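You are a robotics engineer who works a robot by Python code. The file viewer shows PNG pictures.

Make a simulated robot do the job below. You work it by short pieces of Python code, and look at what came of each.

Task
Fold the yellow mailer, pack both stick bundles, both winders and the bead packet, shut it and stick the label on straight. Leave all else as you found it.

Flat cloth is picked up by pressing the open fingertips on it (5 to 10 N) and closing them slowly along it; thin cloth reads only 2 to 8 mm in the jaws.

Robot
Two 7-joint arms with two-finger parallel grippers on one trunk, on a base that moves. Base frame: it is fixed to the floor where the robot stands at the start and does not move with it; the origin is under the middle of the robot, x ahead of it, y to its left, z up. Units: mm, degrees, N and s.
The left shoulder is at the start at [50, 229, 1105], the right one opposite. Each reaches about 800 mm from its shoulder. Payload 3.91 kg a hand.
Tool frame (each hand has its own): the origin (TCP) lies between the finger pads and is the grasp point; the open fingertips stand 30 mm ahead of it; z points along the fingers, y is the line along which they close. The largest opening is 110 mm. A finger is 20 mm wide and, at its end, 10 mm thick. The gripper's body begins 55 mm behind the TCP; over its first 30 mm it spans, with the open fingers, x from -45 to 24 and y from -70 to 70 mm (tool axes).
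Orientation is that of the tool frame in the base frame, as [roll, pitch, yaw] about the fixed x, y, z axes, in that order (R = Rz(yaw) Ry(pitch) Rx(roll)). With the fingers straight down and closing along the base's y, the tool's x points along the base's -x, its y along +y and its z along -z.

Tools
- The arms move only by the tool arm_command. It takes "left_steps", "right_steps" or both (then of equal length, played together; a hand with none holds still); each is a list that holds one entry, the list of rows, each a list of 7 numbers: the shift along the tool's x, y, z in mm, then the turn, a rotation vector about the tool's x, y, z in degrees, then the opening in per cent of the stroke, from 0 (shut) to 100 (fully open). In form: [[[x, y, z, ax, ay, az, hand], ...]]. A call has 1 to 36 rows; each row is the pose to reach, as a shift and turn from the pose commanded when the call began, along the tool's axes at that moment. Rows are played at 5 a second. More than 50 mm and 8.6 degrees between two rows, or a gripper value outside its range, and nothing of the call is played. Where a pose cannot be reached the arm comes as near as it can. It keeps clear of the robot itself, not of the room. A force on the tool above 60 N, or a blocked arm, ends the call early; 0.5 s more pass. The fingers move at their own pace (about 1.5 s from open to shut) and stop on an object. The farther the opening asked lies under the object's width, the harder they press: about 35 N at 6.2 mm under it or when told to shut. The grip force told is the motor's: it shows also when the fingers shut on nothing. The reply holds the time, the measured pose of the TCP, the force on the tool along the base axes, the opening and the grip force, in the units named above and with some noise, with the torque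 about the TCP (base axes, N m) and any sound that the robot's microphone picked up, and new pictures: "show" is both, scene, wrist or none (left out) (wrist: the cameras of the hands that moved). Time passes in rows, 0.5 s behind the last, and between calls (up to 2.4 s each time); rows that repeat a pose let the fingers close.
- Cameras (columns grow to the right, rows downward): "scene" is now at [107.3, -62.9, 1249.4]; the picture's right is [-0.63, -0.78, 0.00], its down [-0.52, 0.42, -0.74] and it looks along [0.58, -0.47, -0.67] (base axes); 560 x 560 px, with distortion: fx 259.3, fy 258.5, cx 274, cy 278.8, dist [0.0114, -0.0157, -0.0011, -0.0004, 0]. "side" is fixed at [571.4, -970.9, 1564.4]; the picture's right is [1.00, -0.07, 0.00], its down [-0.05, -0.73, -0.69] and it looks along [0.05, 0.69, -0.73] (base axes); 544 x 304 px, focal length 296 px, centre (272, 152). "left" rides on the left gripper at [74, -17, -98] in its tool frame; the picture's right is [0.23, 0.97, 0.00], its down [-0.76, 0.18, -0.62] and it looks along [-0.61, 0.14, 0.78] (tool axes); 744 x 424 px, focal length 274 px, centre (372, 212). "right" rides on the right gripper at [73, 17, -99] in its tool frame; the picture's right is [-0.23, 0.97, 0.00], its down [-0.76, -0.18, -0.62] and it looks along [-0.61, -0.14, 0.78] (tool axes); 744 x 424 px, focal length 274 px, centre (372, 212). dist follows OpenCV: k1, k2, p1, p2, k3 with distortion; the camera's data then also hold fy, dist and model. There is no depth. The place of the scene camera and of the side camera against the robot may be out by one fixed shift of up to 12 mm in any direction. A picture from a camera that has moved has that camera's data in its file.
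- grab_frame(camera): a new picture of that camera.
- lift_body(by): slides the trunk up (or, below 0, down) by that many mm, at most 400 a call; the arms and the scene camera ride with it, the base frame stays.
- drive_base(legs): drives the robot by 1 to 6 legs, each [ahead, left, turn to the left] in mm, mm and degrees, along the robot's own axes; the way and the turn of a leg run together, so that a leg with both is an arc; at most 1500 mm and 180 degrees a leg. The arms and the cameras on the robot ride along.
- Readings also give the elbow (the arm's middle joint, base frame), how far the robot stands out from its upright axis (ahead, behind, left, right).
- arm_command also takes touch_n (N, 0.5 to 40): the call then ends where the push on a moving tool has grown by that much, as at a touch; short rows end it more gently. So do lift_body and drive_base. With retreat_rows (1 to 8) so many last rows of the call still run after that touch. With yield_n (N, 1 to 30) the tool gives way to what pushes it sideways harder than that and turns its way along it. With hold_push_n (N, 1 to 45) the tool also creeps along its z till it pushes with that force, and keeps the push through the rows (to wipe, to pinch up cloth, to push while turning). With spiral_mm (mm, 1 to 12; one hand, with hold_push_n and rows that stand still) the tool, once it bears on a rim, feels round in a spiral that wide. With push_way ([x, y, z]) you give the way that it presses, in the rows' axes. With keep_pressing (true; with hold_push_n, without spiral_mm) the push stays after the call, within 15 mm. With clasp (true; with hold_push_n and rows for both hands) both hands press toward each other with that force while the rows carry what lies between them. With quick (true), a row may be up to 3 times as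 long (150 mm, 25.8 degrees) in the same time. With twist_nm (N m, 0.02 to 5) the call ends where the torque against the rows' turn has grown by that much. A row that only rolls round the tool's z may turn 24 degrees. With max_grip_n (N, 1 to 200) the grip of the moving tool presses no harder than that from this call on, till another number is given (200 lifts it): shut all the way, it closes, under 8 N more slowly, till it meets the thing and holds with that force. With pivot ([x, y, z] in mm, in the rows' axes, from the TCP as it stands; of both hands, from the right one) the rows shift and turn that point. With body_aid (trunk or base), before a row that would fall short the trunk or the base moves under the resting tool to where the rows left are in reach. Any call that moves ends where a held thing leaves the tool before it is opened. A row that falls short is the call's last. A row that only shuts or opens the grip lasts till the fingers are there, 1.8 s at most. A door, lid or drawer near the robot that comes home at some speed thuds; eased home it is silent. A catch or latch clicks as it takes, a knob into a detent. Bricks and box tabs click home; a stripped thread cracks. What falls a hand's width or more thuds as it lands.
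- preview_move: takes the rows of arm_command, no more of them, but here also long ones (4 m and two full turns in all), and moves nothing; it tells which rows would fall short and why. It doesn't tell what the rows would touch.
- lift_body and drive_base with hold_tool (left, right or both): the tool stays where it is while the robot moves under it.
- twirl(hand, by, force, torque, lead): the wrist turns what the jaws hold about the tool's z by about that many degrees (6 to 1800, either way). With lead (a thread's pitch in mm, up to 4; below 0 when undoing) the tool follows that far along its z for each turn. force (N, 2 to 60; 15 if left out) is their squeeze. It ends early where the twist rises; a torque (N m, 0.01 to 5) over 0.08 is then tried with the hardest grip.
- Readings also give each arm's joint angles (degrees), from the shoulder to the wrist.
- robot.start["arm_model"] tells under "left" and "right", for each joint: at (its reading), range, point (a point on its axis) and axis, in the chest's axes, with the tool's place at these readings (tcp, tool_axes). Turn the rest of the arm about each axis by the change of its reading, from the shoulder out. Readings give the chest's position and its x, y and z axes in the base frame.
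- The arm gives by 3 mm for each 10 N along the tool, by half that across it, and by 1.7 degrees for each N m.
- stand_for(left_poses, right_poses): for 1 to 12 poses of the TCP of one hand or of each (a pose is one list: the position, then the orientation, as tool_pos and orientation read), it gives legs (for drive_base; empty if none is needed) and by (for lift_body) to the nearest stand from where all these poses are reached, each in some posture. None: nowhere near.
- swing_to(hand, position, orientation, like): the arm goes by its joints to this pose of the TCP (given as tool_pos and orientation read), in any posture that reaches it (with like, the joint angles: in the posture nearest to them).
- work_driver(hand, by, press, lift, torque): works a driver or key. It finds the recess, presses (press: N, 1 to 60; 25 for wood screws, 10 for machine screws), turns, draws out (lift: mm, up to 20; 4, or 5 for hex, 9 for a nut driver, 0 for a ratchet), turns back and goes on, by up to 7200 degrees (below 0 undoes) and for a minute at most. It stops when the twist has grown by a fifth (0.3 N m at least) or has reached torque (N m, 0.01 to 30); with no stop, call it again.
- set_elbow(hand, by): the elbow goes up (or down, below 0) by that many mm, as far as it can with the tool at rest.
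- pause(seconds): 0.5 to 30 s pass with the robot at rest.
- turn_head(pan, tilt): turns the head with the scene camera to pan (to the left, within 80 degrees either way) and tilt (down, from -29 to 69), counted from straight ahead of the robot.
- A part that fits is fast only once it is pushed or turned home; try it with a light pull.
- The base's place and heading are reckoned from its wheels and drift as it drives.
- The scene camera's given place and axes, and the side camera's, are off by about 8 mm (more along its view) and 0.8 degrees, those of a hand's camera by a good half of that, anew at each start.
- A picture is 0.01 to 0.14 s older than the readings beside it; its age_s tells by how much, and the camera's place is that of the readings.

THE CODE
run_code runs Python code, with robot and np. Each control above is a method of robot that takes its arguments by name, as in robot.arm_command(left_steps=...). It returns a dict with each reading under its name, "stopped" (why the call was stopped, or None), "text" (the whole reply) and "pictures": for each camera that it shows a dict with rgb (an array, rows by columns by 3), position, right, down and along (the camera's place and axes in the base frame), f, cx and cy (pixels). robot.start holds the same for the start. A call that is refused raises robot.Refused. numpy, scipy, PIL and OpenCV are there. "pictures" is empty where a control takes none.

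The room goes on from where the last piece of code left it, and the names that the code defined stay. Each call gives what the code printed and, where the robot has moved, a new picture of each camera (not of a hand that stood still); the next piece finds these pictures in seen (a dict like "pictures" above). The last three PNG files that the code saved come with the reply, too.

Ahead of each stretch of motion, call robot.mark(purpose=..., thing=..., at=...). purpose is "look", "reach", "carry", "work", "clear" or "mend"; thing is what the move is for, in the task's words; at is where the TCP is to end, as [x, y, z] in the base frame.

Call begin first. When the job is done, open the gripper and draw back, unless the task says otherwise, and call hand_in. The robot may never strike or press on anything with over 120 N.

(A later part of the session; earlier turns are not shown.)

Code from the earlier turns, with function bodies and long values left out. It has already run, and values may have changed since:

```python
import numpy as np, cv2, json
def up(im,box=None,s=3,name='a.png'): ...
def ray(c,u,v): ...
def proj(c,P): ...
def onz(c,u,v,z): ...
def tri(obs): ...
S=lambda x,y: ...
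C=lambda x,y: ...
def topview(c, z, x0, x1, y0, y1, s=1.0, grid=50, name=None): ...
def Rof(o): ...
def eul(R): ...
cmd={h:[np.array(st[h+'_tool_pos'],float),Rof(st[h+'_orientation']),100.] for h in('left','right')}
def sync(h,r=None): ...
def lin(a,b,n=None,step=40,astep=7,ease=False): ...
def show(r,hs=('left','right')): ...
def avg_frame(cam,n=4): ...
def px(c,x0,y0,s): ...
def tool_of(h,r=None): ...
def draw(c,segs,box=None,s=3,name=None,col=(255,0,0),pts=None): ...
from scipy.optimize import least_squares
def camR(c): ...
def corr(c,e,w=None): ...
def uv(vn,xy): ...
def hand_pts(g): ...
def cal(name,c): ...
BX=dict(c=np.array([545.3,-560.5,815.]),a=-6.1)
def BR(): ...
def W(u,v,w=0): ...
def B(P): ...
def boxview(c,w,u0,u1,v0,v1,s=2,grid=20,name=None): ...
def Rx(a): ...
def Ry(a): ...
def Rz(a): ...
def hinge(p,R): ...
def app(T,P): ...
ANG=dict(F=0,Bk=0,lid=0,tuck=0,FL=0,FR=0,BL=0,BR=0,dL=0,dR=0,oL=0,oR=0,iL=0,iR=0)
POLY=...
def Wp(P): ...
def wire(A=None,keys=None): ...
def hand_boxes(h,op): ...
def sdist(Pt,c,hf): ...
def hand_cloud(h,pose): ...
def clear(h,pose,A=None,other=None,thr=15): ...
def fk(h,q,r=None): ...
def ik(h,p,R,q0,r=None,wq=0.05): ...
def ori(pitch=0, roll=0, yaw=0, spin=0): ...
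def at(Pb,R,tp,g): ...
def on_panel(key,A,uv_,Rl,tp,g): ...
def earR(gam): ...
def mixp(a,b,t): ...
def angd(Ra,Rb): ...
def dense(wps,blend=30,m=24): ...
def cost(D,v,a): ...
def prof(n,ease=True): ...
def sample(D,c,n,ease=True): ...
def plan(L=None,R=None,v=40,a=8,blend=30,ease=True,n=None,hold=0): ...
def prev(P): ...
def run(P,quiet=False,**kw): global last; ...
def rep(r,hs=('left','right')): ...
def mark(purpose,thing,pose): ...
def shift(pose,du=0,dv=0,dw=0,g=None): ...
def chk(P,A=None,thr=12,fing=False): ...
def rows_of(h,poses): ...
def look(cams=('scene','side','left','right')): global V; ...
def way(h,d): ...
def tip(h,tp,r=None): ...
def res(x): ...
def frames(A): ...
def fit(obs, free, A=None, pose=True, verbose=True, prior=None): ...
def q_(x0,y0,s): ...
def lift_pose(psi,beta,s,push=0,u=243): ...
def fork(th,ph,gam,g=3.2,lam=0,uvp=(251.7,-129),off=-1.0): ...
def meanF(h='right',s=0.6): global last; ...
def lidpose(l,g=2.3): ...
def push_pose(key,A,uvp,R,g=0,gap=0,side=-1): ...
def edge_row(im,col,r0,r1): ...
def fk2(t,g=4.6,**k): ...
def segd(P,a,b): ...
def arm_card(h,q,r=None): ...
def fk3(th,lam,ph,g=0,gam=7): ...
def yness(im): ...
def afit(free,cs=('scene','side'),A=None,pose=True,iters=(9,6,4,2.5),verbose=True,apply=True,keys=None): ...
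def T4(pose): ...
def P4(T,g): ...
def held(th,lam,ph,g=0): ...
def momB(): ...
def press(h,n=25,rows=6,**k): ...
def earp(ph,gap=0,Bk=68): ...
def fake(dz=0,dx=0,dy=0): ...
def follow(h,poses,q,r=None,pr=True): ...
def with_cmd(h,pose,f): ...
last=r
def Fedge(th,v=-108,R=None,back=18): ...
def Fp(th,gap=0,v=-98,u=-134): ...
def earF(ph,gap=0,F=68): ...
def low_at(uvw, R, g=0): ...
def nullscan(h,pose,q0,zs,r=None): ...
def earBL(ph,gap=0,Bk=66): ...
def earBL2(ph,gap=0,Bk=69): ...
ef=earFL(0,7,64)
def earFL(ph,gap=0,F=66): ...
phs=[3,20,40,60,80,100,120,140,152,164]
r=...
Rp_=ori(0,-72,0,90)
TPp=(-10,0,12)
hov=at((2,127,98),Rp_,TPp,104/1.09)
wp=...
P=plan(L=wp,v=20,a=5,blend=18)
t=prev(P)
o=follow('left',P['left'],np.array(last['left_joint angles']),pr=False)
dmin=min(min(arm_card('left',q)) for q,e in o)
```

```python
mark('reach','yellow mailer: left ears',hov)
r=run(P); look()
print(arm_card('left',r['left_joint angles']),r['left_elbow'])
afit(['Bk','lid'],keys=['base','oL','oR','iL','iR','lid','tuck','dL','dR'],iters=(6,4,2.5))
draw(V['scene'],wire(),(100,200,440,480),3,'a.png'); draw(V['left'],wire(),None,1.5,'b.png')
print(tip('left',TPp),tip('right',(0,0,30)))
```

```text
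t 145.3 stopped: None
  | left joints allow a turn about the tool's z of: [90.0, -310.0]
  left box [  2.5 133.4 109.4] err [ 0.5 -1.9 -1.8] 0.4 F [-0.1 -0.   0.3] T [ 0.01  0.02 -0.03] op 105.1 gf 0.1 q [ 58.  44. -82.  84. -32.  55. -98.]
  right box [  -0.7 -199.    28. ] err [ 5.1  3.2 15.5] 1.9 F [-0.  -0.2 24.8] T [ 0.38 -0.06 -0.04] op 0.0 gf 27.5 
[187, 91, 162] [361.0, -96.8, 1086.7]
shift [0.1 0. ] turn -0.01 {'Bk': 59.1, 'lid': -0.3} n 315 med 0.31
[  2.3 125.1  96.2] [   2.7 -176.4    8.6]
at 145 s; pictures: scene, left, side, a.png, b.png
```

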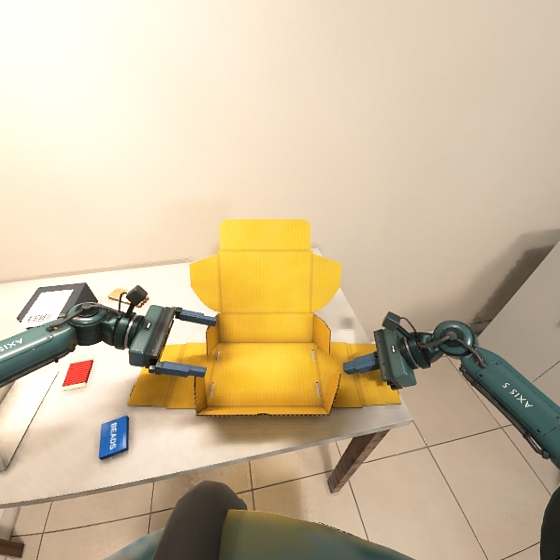

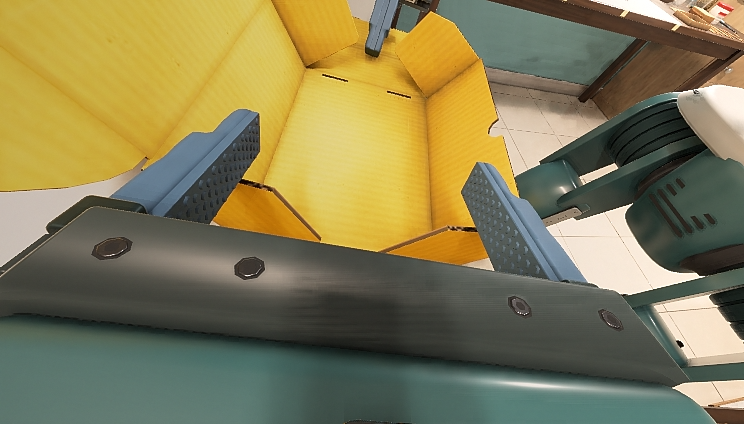

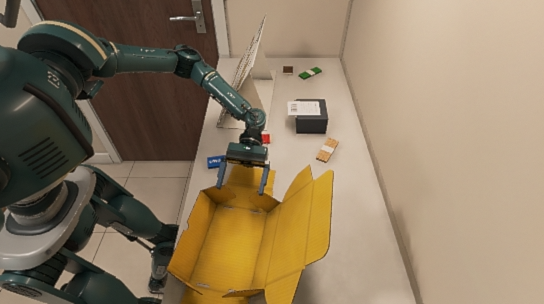

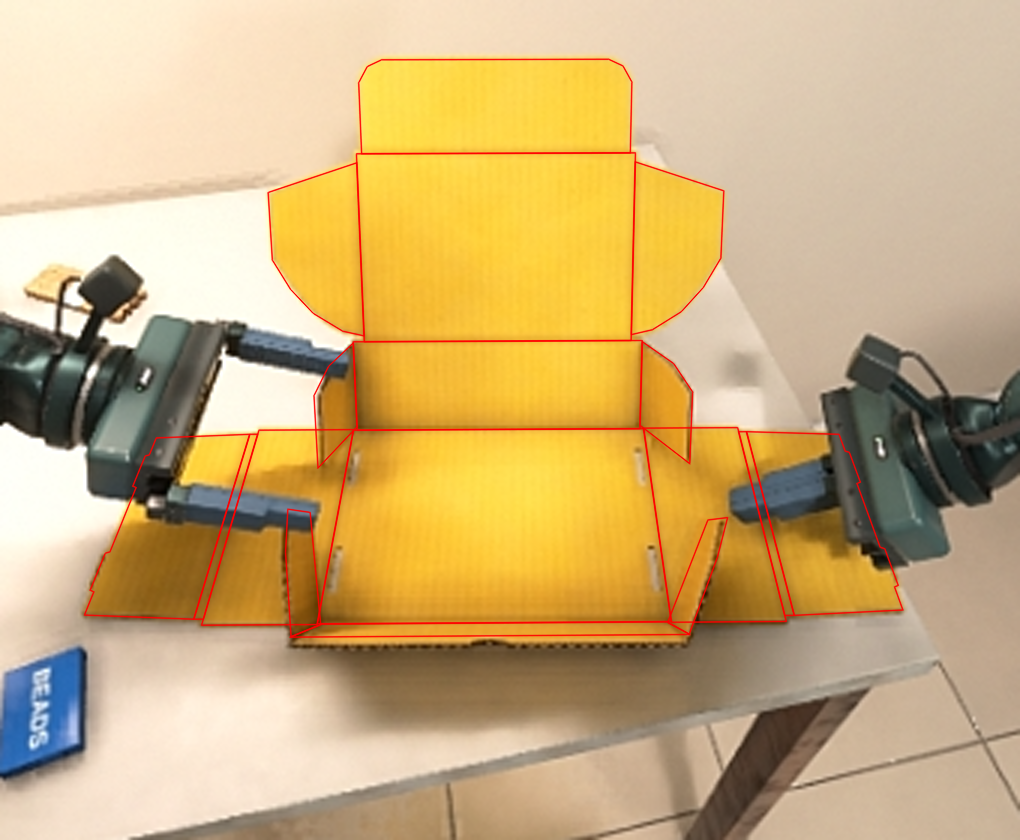

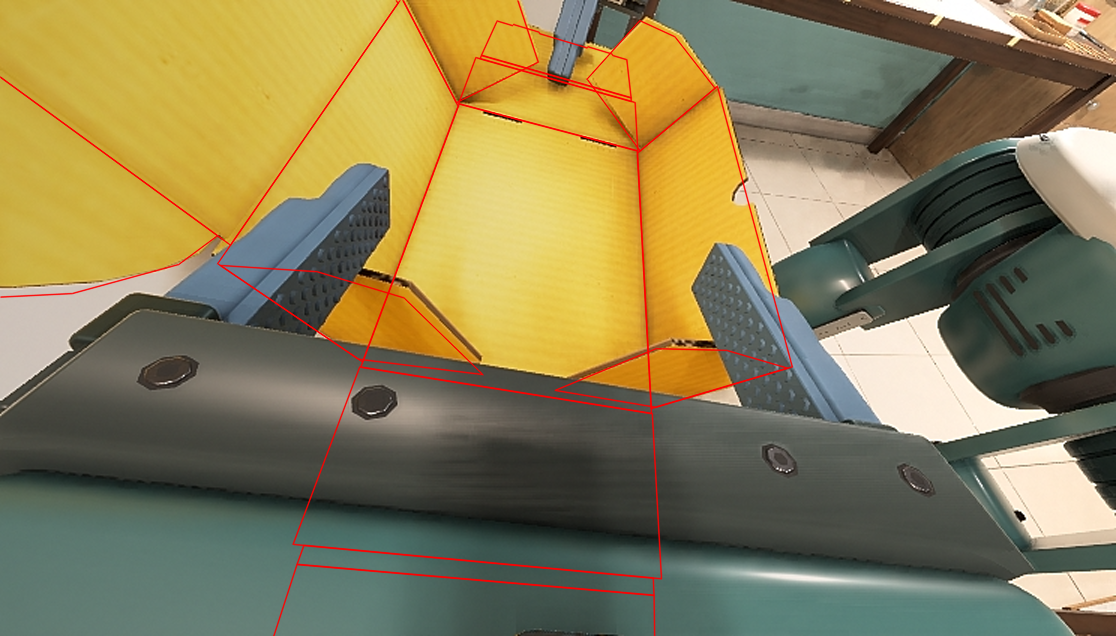

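```python
ANG.update(F=59,FR=65,BL=80,FL=78)
dn=shift(tuple(cmd['left']),0,0,-8)
mark('work','yellow mailer: left ears',shift(dn,0,0,-5))
r=run({'left':[mixp(tuple(cmd['left']),dn,t_) for t_ in (.5,1,1,1,1,1,1,1)]},hold_push_n=12,push_way=way('left',(0,0,-1)),keep_pressing=True)
print(r['text'][:900])
look()
afit(['Bk','lid'],keys=['base','oL','oR','iL','iR','lid','tuck','dL','dR'],iters=(6,4,2.5))
draw(V['scene'],wire(),(100,200,440,480),3,'a.png'); draw(V['left'],wire(),None,1.5,'b.png')
print(tip('left',TPp),tip('right',(0,0,30)))
```

```text
t 147.1 stopped: None
  | left_mean force: [-0.8, 2.02, 13.25]
  | left_still pressing with: 12
  | right_mean force: [-0.3, -0.23, 24.32]
  | left joints allow a turn about the tool's z of: [80.0, -310.0]
  left box [  3.  131.5  98.7] err [0. 0. 0.] 0.0 F [-0.9  0.6 11.5] T [-0.1  -0.34  0.02] op 104.3 gf 0.0 q [  56.   43.  -81.   81.  -32.   56. -101.]
  right box [  -2.4 -199.2   26.4] err [ 3.5  3.  13.9] 1.9 F [-0.5 -1.2 24.5] T [ 0.42 -0.05  0.  ] op 0.0 gf 26.9 
time: 147.1
left_tool_pos: [524.7, -469.3, 921.4]
left_orientation: [-178.0, -72.5, -106.4]
left_wrist_force: [-0.7, 0.8, 11.5]
left_mean force: [-0.8, 2.02, 13.25]
left_still pressing with: 12
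left_ft_torque: [-0.18, -0.3, 0.02]
left_opening: 104.3
left_gripper_force: 0.0
left_joint angles: [55.7, 43.2, -81.0, 81.3, -31.9, 56.0, -100.9]
left_elbow: [359.7, -107.3, 1075.9]
right_tool_pos: [437.2, -788.3, 849.1]
right_orientation: [178.6, -49.6, 68.5]
right_wrist_force: [-0.8, -1.0, 24.5]
right_mean force: [-0.3, -0.23, 24.32]
right_ft_torque: [0.39, -0.15, 0.0]
right_opening: 0.0
right_gripper_force: 26.9
right_joint angles: [-3.8, 44.0, -7.2, 102.6, -92.4, 66.9, -68.9]
right_elbow: [82.6, -951.4, 985.7]
left joints allow a turn about the tool's z of: [80.0, -310.0]
trunk travel left (down, up): [-428.0, 75.0]
robot x, y, heading: [75.1, -506.5, -5.5]
stands out: [526.0, 295.0, 494.0, 51
shift [ 0.2 -0.1] turn 0.0 {'Bk': 58.6, 'lid': -0.4} n 308 med 0.31
[  3.  123.2  85.6] [   0.9 -176.5    7. ]
at 147 s; pictures: scene, left, side, a.png, b.png
```

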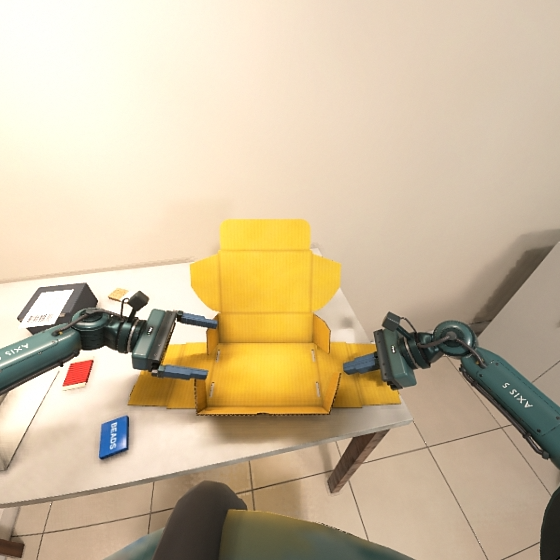

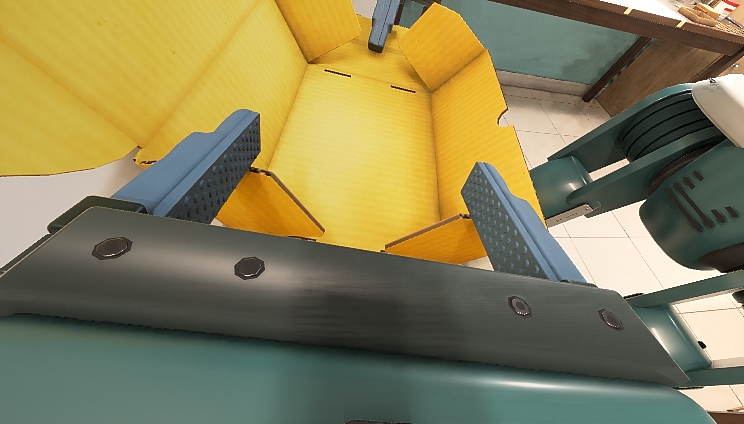

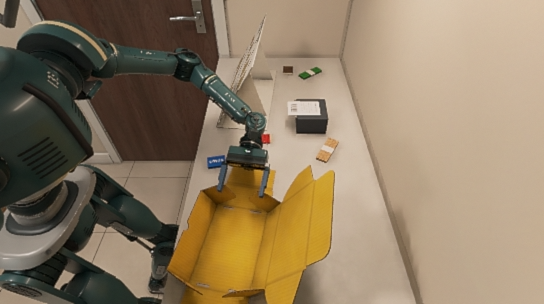

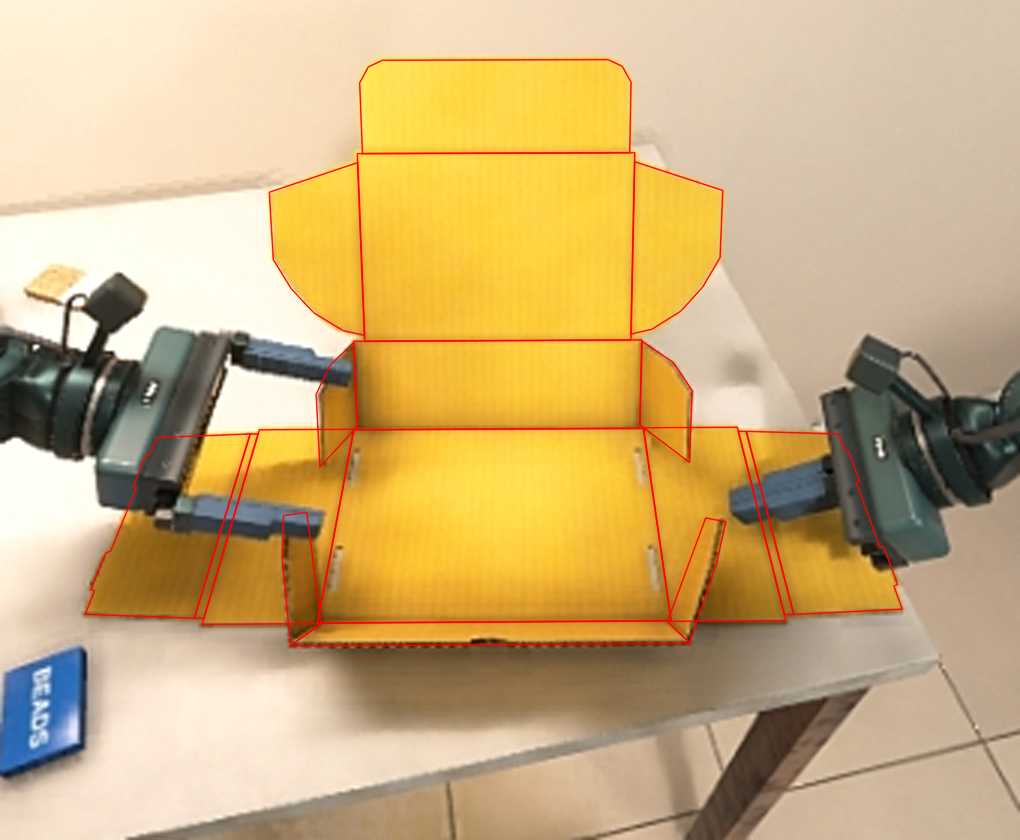

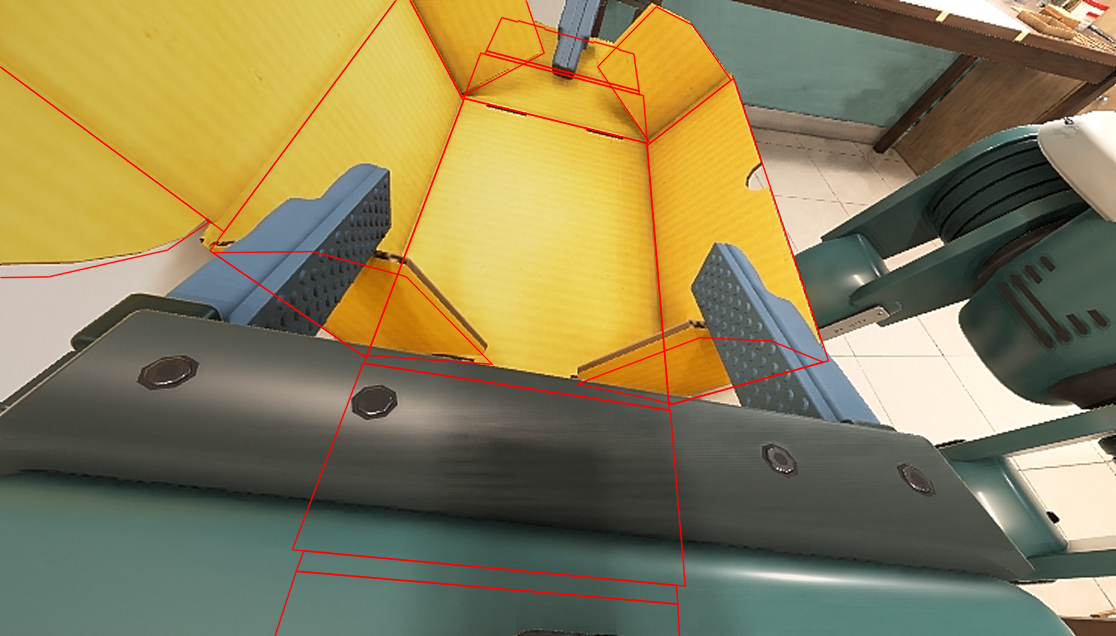

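```python
cmd['left'][0]=cmd['left'][0]-np.array([0,0,0.48*12])
Rsc=ori(0,62,-10,-90); TU=(10,0,30)
pre=at((58,-292,-8),Rsc,TU,0)
pR,RR=tool_of('right')
wp=[(pR+[0,0,6],cmd['right'][1],0),at((20,-225,42),ori(0,54,-9,-90),TU,0),at((52,-296,38),Rsc,TU,0),pre]
P=plan(R=wp,v=28,a=5,blend=22); t=prev(P); chk(P,thr=8,fing=True)
if 'every row' in t:
    mark('reach','yellow mailer: right side wall',pre)
    r=run(P); look()
    afit(['Bk','lid'],keys=['base','oL','oR','iL','iR','lid','tuck','dL','dR'],iters=(6,4,2.5))
    draw(V['scene'],wire(),(100,200,440,480),3,'a.png'); draw(V['right'],wire(),None,1.5,'b.png')
    boxview(V['right'],-2,-20,130,-330,-190,s=6,grid=10,name='c.png')
    print(tip('left',TPp),tip('right',TU))
```

```text
9 rows: every row is in reach
  row 0 right ['f-1/oR -3', 'f+1/oR -2', 'f-1/sR 3', 'f+1/sR 2']
  row 7 right ['body/table -7']
  row 8 right ['body/table -15']
t 149.4 stopped: None
  | left_still pressing with: 12
  | right joints allow a turn about the tool's z of: [280.0, -70.0]
  left box [  3.4 133.5  99. ] err [0.6 1.8 6.1] 0.3 F [-3.1  1.3 12.6] T [-0.08 -0.46 -0.04] op 104.4 gf 0.1 
  right box [  53.2 -317.9    0.2] err [0.7 4.8 2.9] 0.2 F [0.5 0.2 0.6] T [-0.04  0.02  0.  ] op 0.0 gf 27.9 q [  7.  42.  -1.  66. -74.  82. -98.]
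shift [ 0.3 -0.5] turn 0.1 {'Bk': 57.9, 'lid': -0.5} n 324 med 0.31
[  3.6 125.5  85.9] [  57.8 -286.7   -5.1]
at 149 s; pictures: scene, right, side, a.png, b.png, c.png
```

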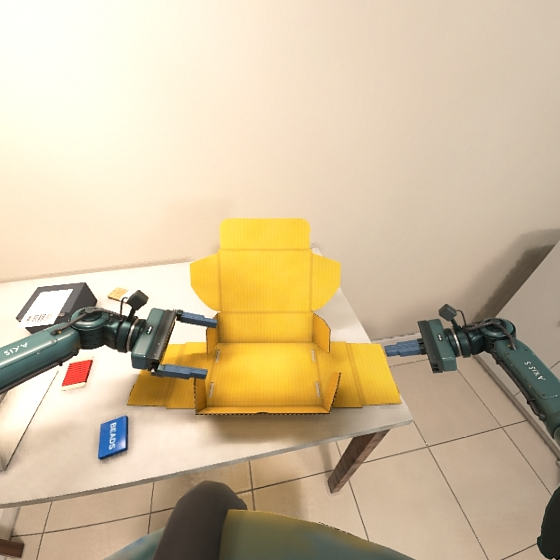

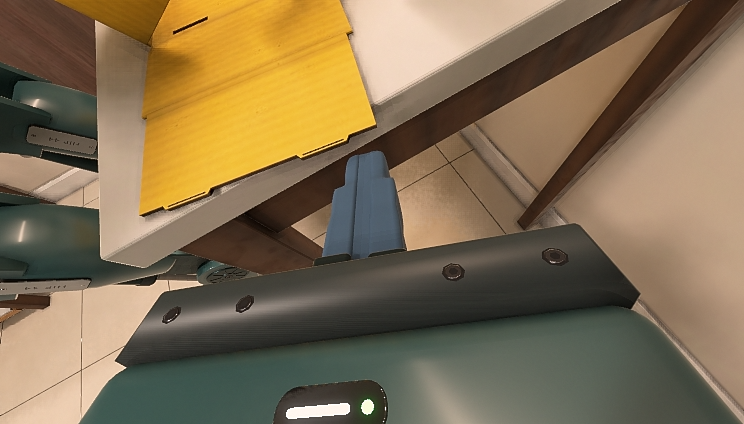

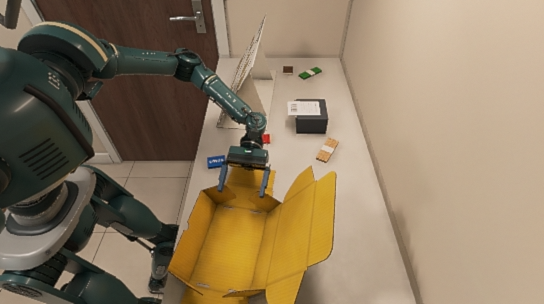

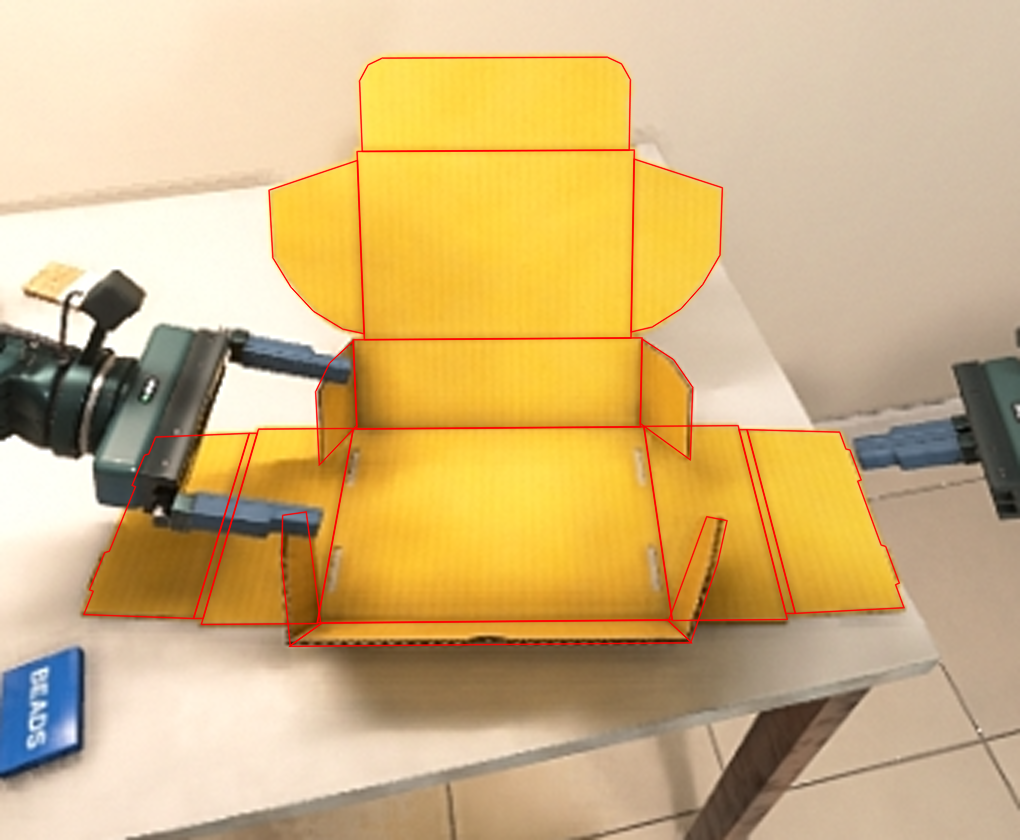

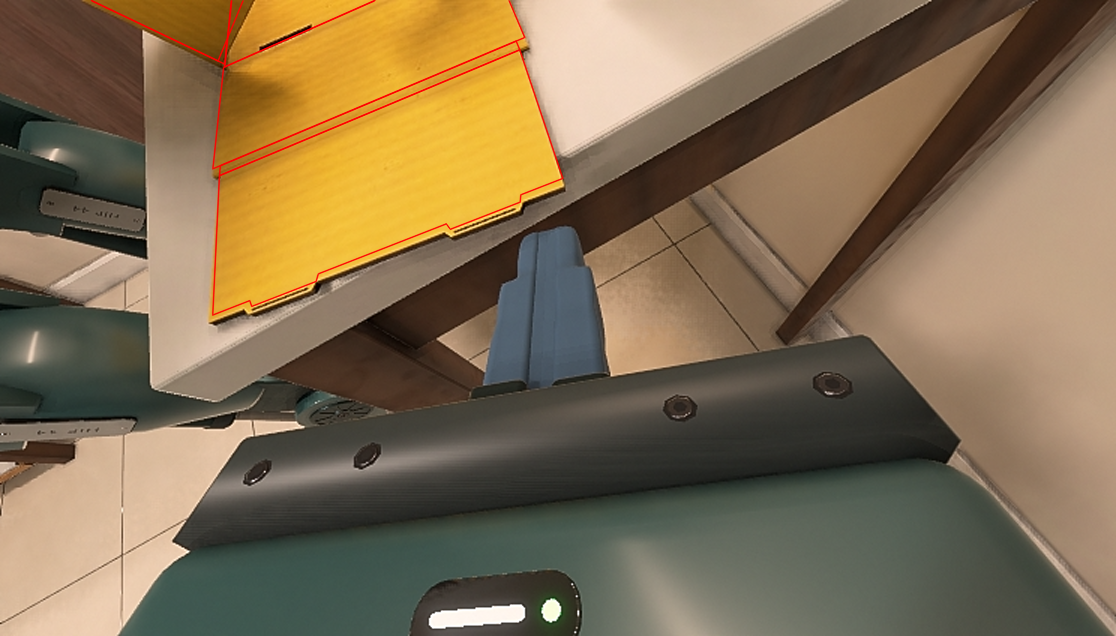

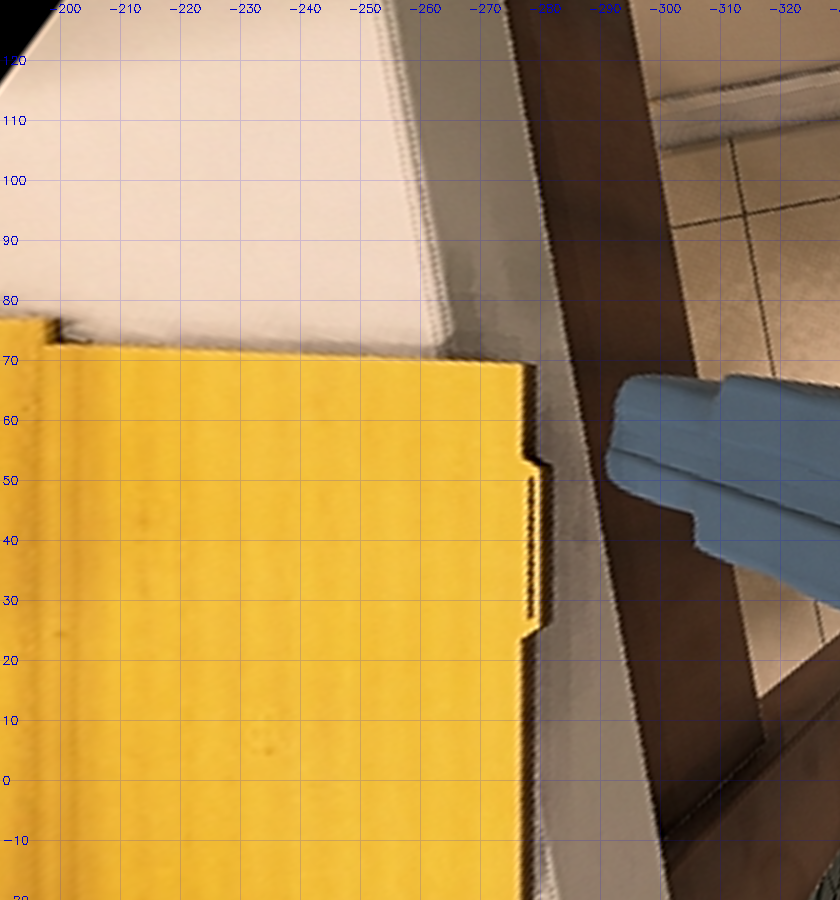

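```python
off=np.array([0,-4.5,-2.5])
pts=[(62,-268,-8),(62,-265,5),(61,-256,22),(60,-240,45),(58,-215,62),(56,-188,64),(55,-160,58),(55,-140,65),(55,-123,67)]
yw=[-10,-10,-10,-9,-8,-6,-4,-2,-2]
wp=[at(np.array(p)+off,ori(0,62,y,-90),TU,0) for p,y in zip(pts,yw)]
P1_=plan(R=wp[:1],v=12,a=4,ease=False)['right']
PR=P1_+with_cmd('right',wp[0],lambda:plan(R=wp[1:],v=15,a=4,blend=10)['right'])
P={'right':PR}; t=prev(P)
print([B(p[0]+p[1]@TU).round().tolist() for p in PR])
print(clear('right',wp[-1],dict(oR=88),None,20))
if 'every row' in t:
    mark('work','yellow mailer: right side wall',wp[-1])
    r=run(P); look()
    ANG.update(oR=88,iR=3,FR=88,BR=88)
    afit(['Bk','lid'],keys=['base','oL','iL','lid','tuck','dL','dR'],iters=(6,4,2.5))
    draw(V['scene'],wire(),(100,200,440,480),3,'a.png'); draw(V['left'],wire(),None,1.5,'b.png')
    print(tip('left',TPp),tip('right',TU))
```

```text
17 rows: every row is in reach
[[60.0, -282.0, -9.0], [62.0, -272.0, -10.0], [62.0, -271.0, -5.0], [62.0, -268.0, 5.0], [61.0, -261.0, 18.0], [61.0, -254.0, 29.0], [60.0, -245.0, 40.0], [59.0, -235.0, 49.0], [58.0, -223.0, 57.0], [57.0, -210.0, 60.0], [56.0, -196.0, 61.0], [56.0, -182.0, 59.0], [55.0, -168.0, 57.0], [55.0, -155.0, 59.0], [55.0, -141.0, 63.0], [55.0, -132.0, 64.0], [55.0, -128.0, 64.0]]
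['f-1/BR -3', 'f+1/BR -3']
t 153.0 stopped: None
  | left_still pressing with: 12
  | right joints allow a turn about the tool's z of: [250.0, -90.0]
  left box [  4.  134.6  77.3] err [  1.2   2.4 -15.6] 1.1 F [-0.  -0.2  0.1] T [ 0.01  0.04 -0.02] op 105.0 gf 0.1 
  right box [  54.4 -155.    70.9] err [0.5 3.7 1.1] 0.2 F [-0.5 -0.  -1.2] T [-0.01 -0.   -0.02] op 0.0 gf 27.3 q [ 13.  37. -12.  89. -82.  76. -75.]
shift [37.  29.1] turn 6.44 {'Bk': 67.5, 'lid': 0.1} n 19 med 0.23
[-22.1 100.2  64.1] [   1.2 -154.    65.8]
at 153 s; pictures: scene, right, left, side, a.png, b.png
```

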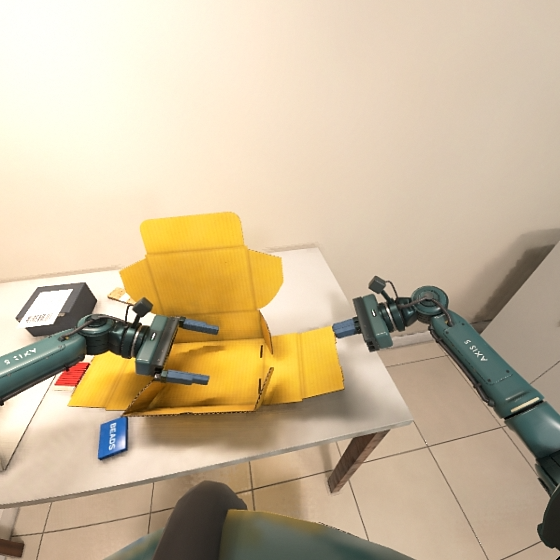

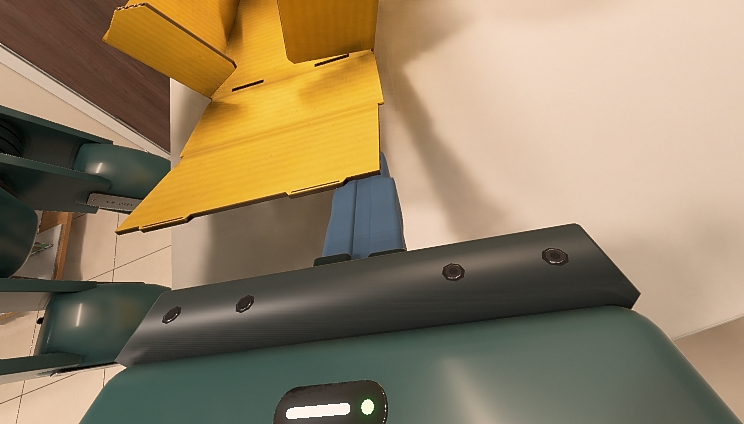

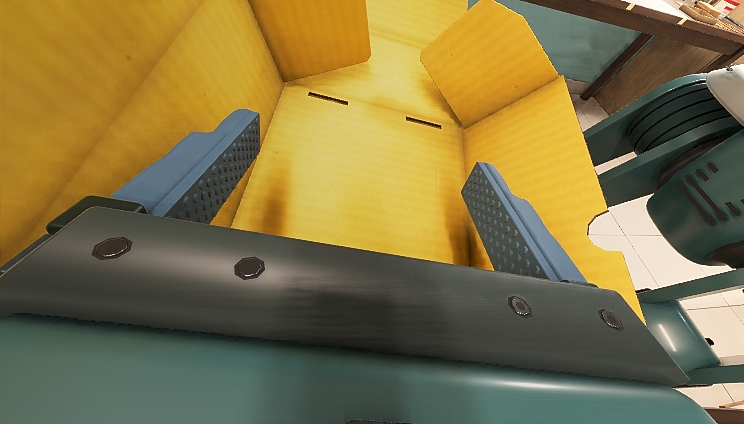

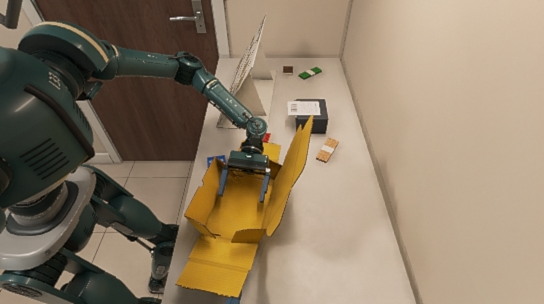

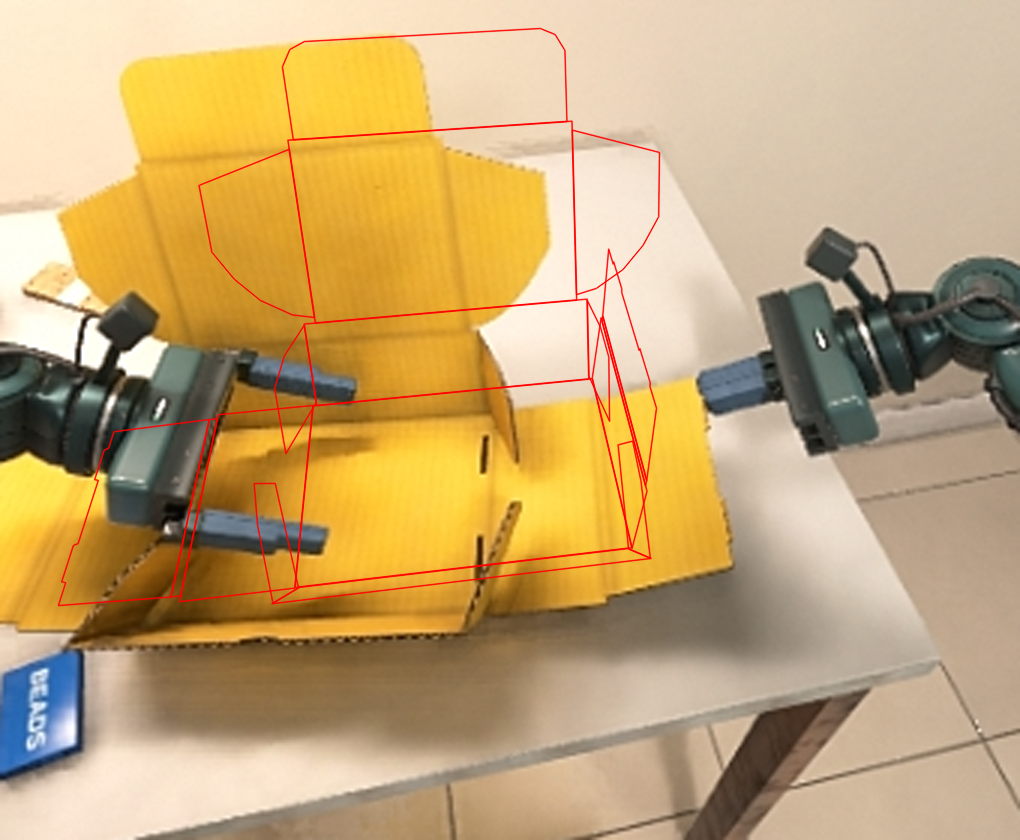

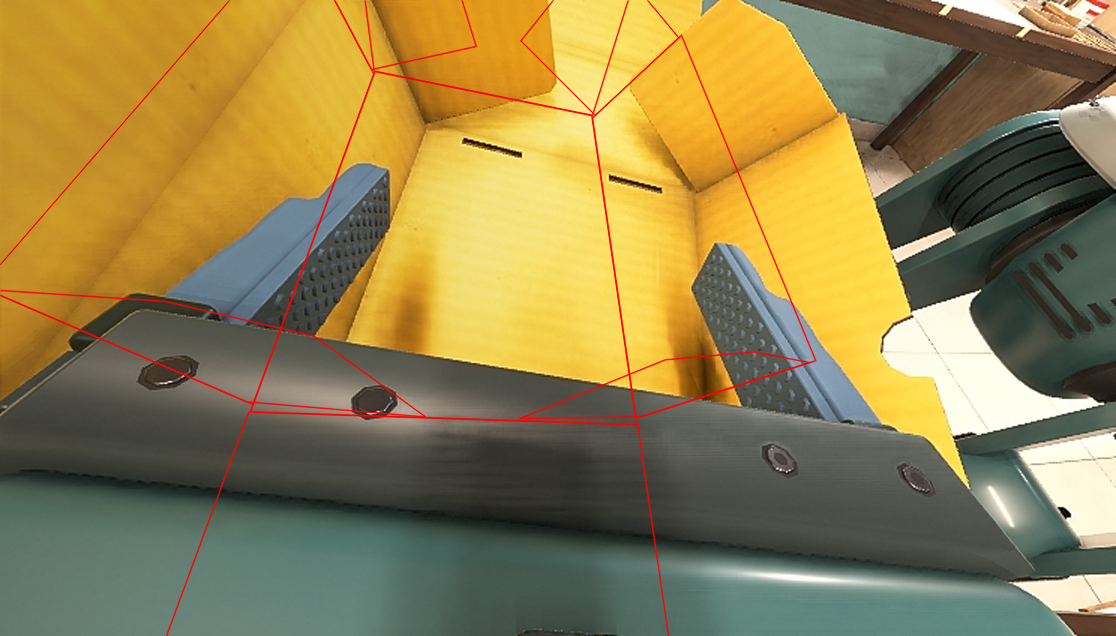

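```python
BXold=dict(c=np.array([0,0,822.7]),a=0)
print(BX)
up(V['scene']['rgb'],(20,190,420,480),3,'a.png'); up(V['side']['rgb'],(150,90,380,304),4.5,'b.png')
up(V['right']['rgb'],None,1.5,'c.png')
print(last['text'])
```

```text
{'c': array([ 532.42, -577.65,  822.7 ]), 'a': np.float64(-7.849533697887356)}
time: 153.0
left_tool_pos: [526.4, -467.3, 900.0]
left_orientation: [178.4, -72.2, -103.1]
left_wrist_force: [-0.1, -0.2, 0.1]
left_still pressing with: 12
left_ft_torque: [0.02, 0.04, -0.02]
left_opening: 105.0
left_gripper_force: 0.1
left_joint angles: [54.4, 41.8, -81.3, 78.7, -32.3, 56.7, -102.0]
left_elbow: [359.1, -110.3, 1070.8]
right_tool_pos: [503.8, -760.3, 893.6]
right_orientation: [-179.7, -62.2, 73.4]
right_wrist_force: [-0.5, 0.1, -1.2]
right_ft_torque: [-0.01, 0.0, -0.02]
right_opening: 0.0
right_gripper_force: 27.3
right_joint angles: [13.3, 36.8, -11.7, 89.3, -82.4, 75.5, -75.3]
right_elbow: [156.9, -926.6, 966.6]
right joints allow a turn about the tool's z of: [250.0, -90.0]
trunk travel left (down, up): [-428.0, 75.0]
robot x, y, heading: [75.1, -506.5, -5.5]
stands out: [527.0, 295.0, 487.0, 477.0]
chest position: [69.1, -506.3, 1208.5]
chest axes: [[0.9955, -0.0952, 0.0], [0.0952, 0.9955, 0.0], [0.0, 0.0, 1.0]]
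head pan, tilt: [-9.9, 42.0]
at 153 s; pictures: a.png, b.png, c.png
```

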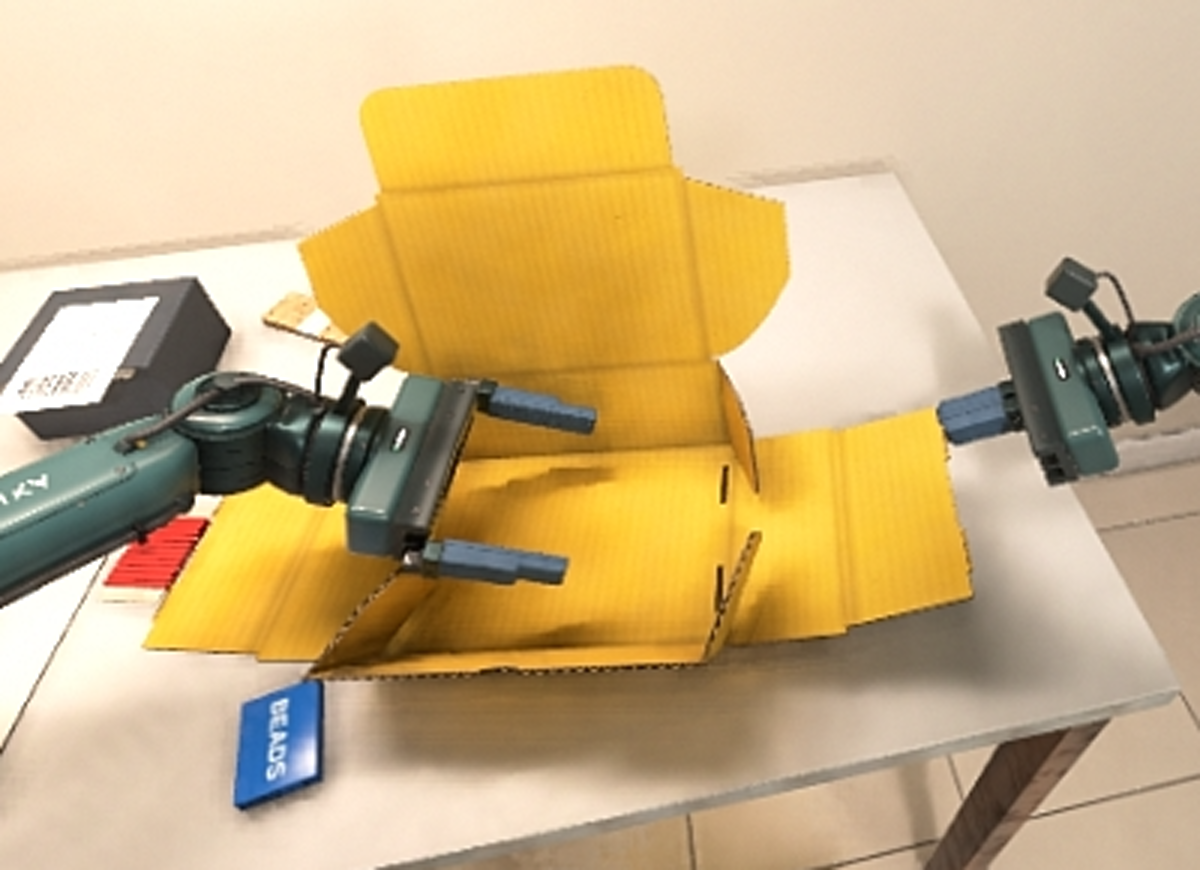

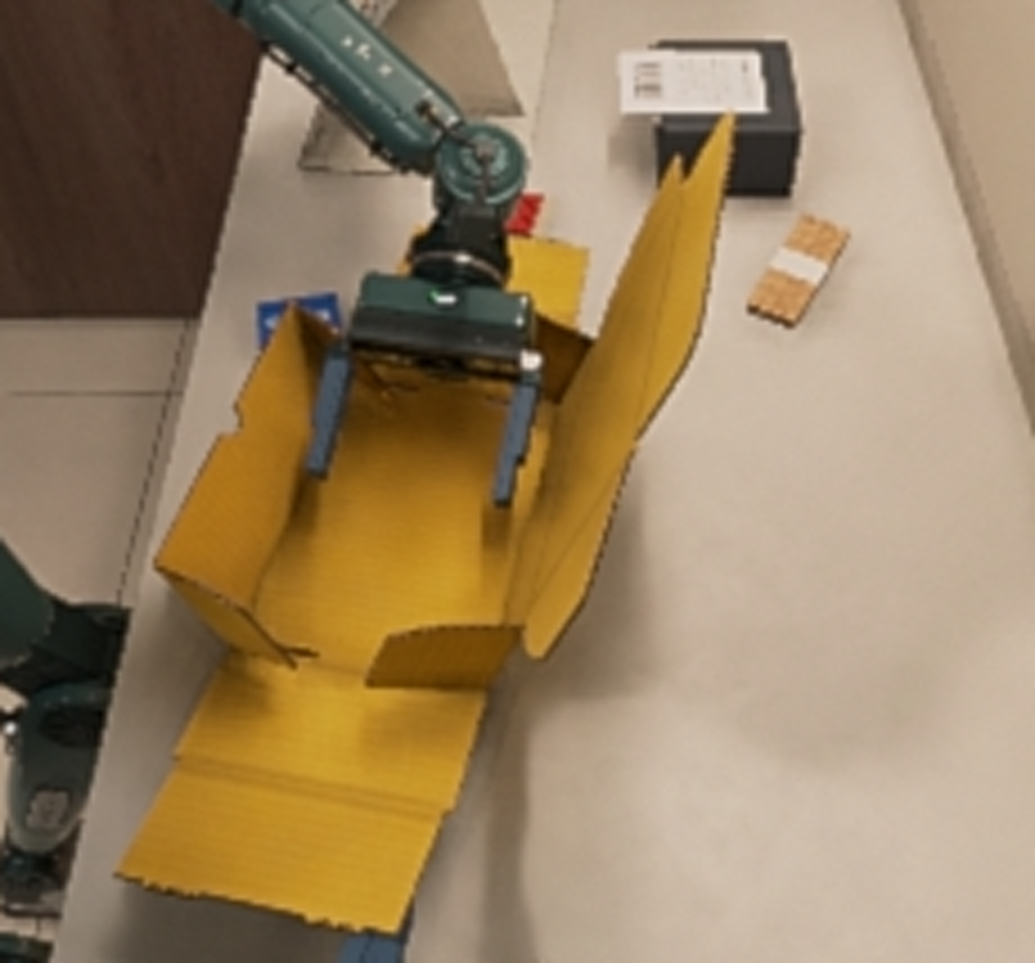

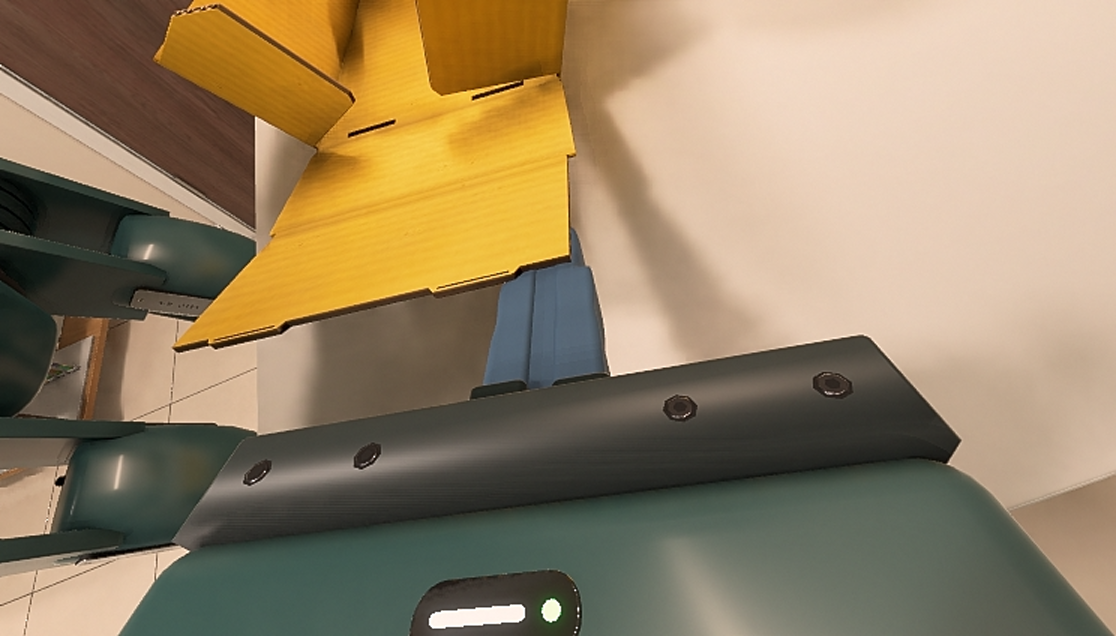

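```python
qs=q_(20,190,3); qd=q_(150,90,4.5)
S_,D_=V['scene'],V['side']
obs=[(S_,'lid',(300.8,106.2),qs(378,197)),(S_,'lid',(300.8,-106.2),qs(680,170)),(S_,'dL',(271.3,175),qs(298,243)),(S_,'dR',(271.3,-175),qs(785,203)),
(S_,'Bk',(151.4,-115),qs(718,358)),(S_,'base',(76.2,-118),qs(735,441)),(S_,'F',(-152.4,115),qs(305,677)),(S_,'F',(-152.4,-115),qs(705,660)),
(S_,'oR',(-76.7,-194.6),qs(845,633)),(S_,'iR',(-69.8,-275.2),qs(972,597)),(S_,'iR',(69.8,-275.2),qs(937,408)),(S_,'iL',(-69.8,275.2),qs(143,649)),(S_,'oL',(-76.7,194.6),qs(258,660)),(S_,'FR',(-134.7,-186.8),qs(757,532)),
(D_,'F',(-152.4,115),qd(292,303)),(D_,'F',(-152.4,-115),qd(156,566)),(D_,'iR',(-69.8,-275.2),qd(115,875)),(D_,'iR',(69.8,-275.2),qd(403,932)),(D_,'Bk',(151.4,115),qd(597,340)),(D_,'Bk',(151.4,-115),qd(527,626)),(D_,'BR',(79.1,-186.8),qd(367,685)),(D_,'iL',(69.8,275.2),qd(587,247))]
free=['Bk','F','oR','iR','oL','iL','FR','BR','lid']
def TT(x): 
    M=np.eye(4); M[:3,:3]=Rz(x[2]); M[:3,3]=[x[0],x[1],822.7+x[4]]
    return M@hinge((0,118,0),Rx(-x[3]))
def f(x):
    T=frames({**ANG,**dict(zip(free,x[5:]))}); M=TT(x)
    return np.r_[np.concatenate([proj(c,app(M@T[k],(*p,0))[0])[0]-np.array(q) for c,k,p,q in obs]),0.3*x[4]]
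s=least_squares(f,np.r_[520,-490,-10,8,0,60,58,10,5,8,0,65,69,0],loss='soft_l1'); x=s.x
print(x[:5].round(1),dict(zip(free,x[5:].round(1))),np.abs(s.fun[:-1]).reshape(-1,2).max(1).round(1))
ANG.update(dict(zip(free,x[5:]))); ANG.update(FL=100,BL=100)
def wireT(x,A={}):
    T=frames({**ANG,**A}); M=TT(x); return [app(M@T[k],[(a,b,0) for a,b in POLY[k]+POLY[k][:1]]) for k in POLY]
draw(S_,wireT(x),(60,200,400,460),3.5,'a.png'); draw(D_,wireT(x),(150,90,380,304),4.5,'b.png'); draw(V['left'],wireT(x),None,1.5,'c.png')
BX['c']=np.array([x[0],x[1],822.7]); BX['a']=x[2]; xt=x.copy()
print(tip('left',(0,0,30)),tip('left',(-45,0,-55)),tip('right',TU))
```

```text
[ 515.  -480.   -14.7    6.1   -0. ] {'Bk': np.float64(70.6), 'F': np.float64(61.9), 'oR': np.float64(7.3), 'iR': np.float64(12.9), 'oL': np.float64(5.7), 'iL': np.float64(1.0), 'FR': np.float64(64.8), 'BR': np.float64(70.9), 'lid': np.float64(0.1)} [0.2 0.2 0.3 0.3 1.  1.1 0.4 0.3 0.7 0.8 1.3 0.4 0.  0.  0.4 0.5 0.4 1.4
 0.1 0.4 0.7 0.4]
[  7.7 -13.4  68.1] [ 7.5 81.3 51.3] [  61.1 -242.7   65.8]
at 153 s; pictures: a.png, b.png, c.png
```

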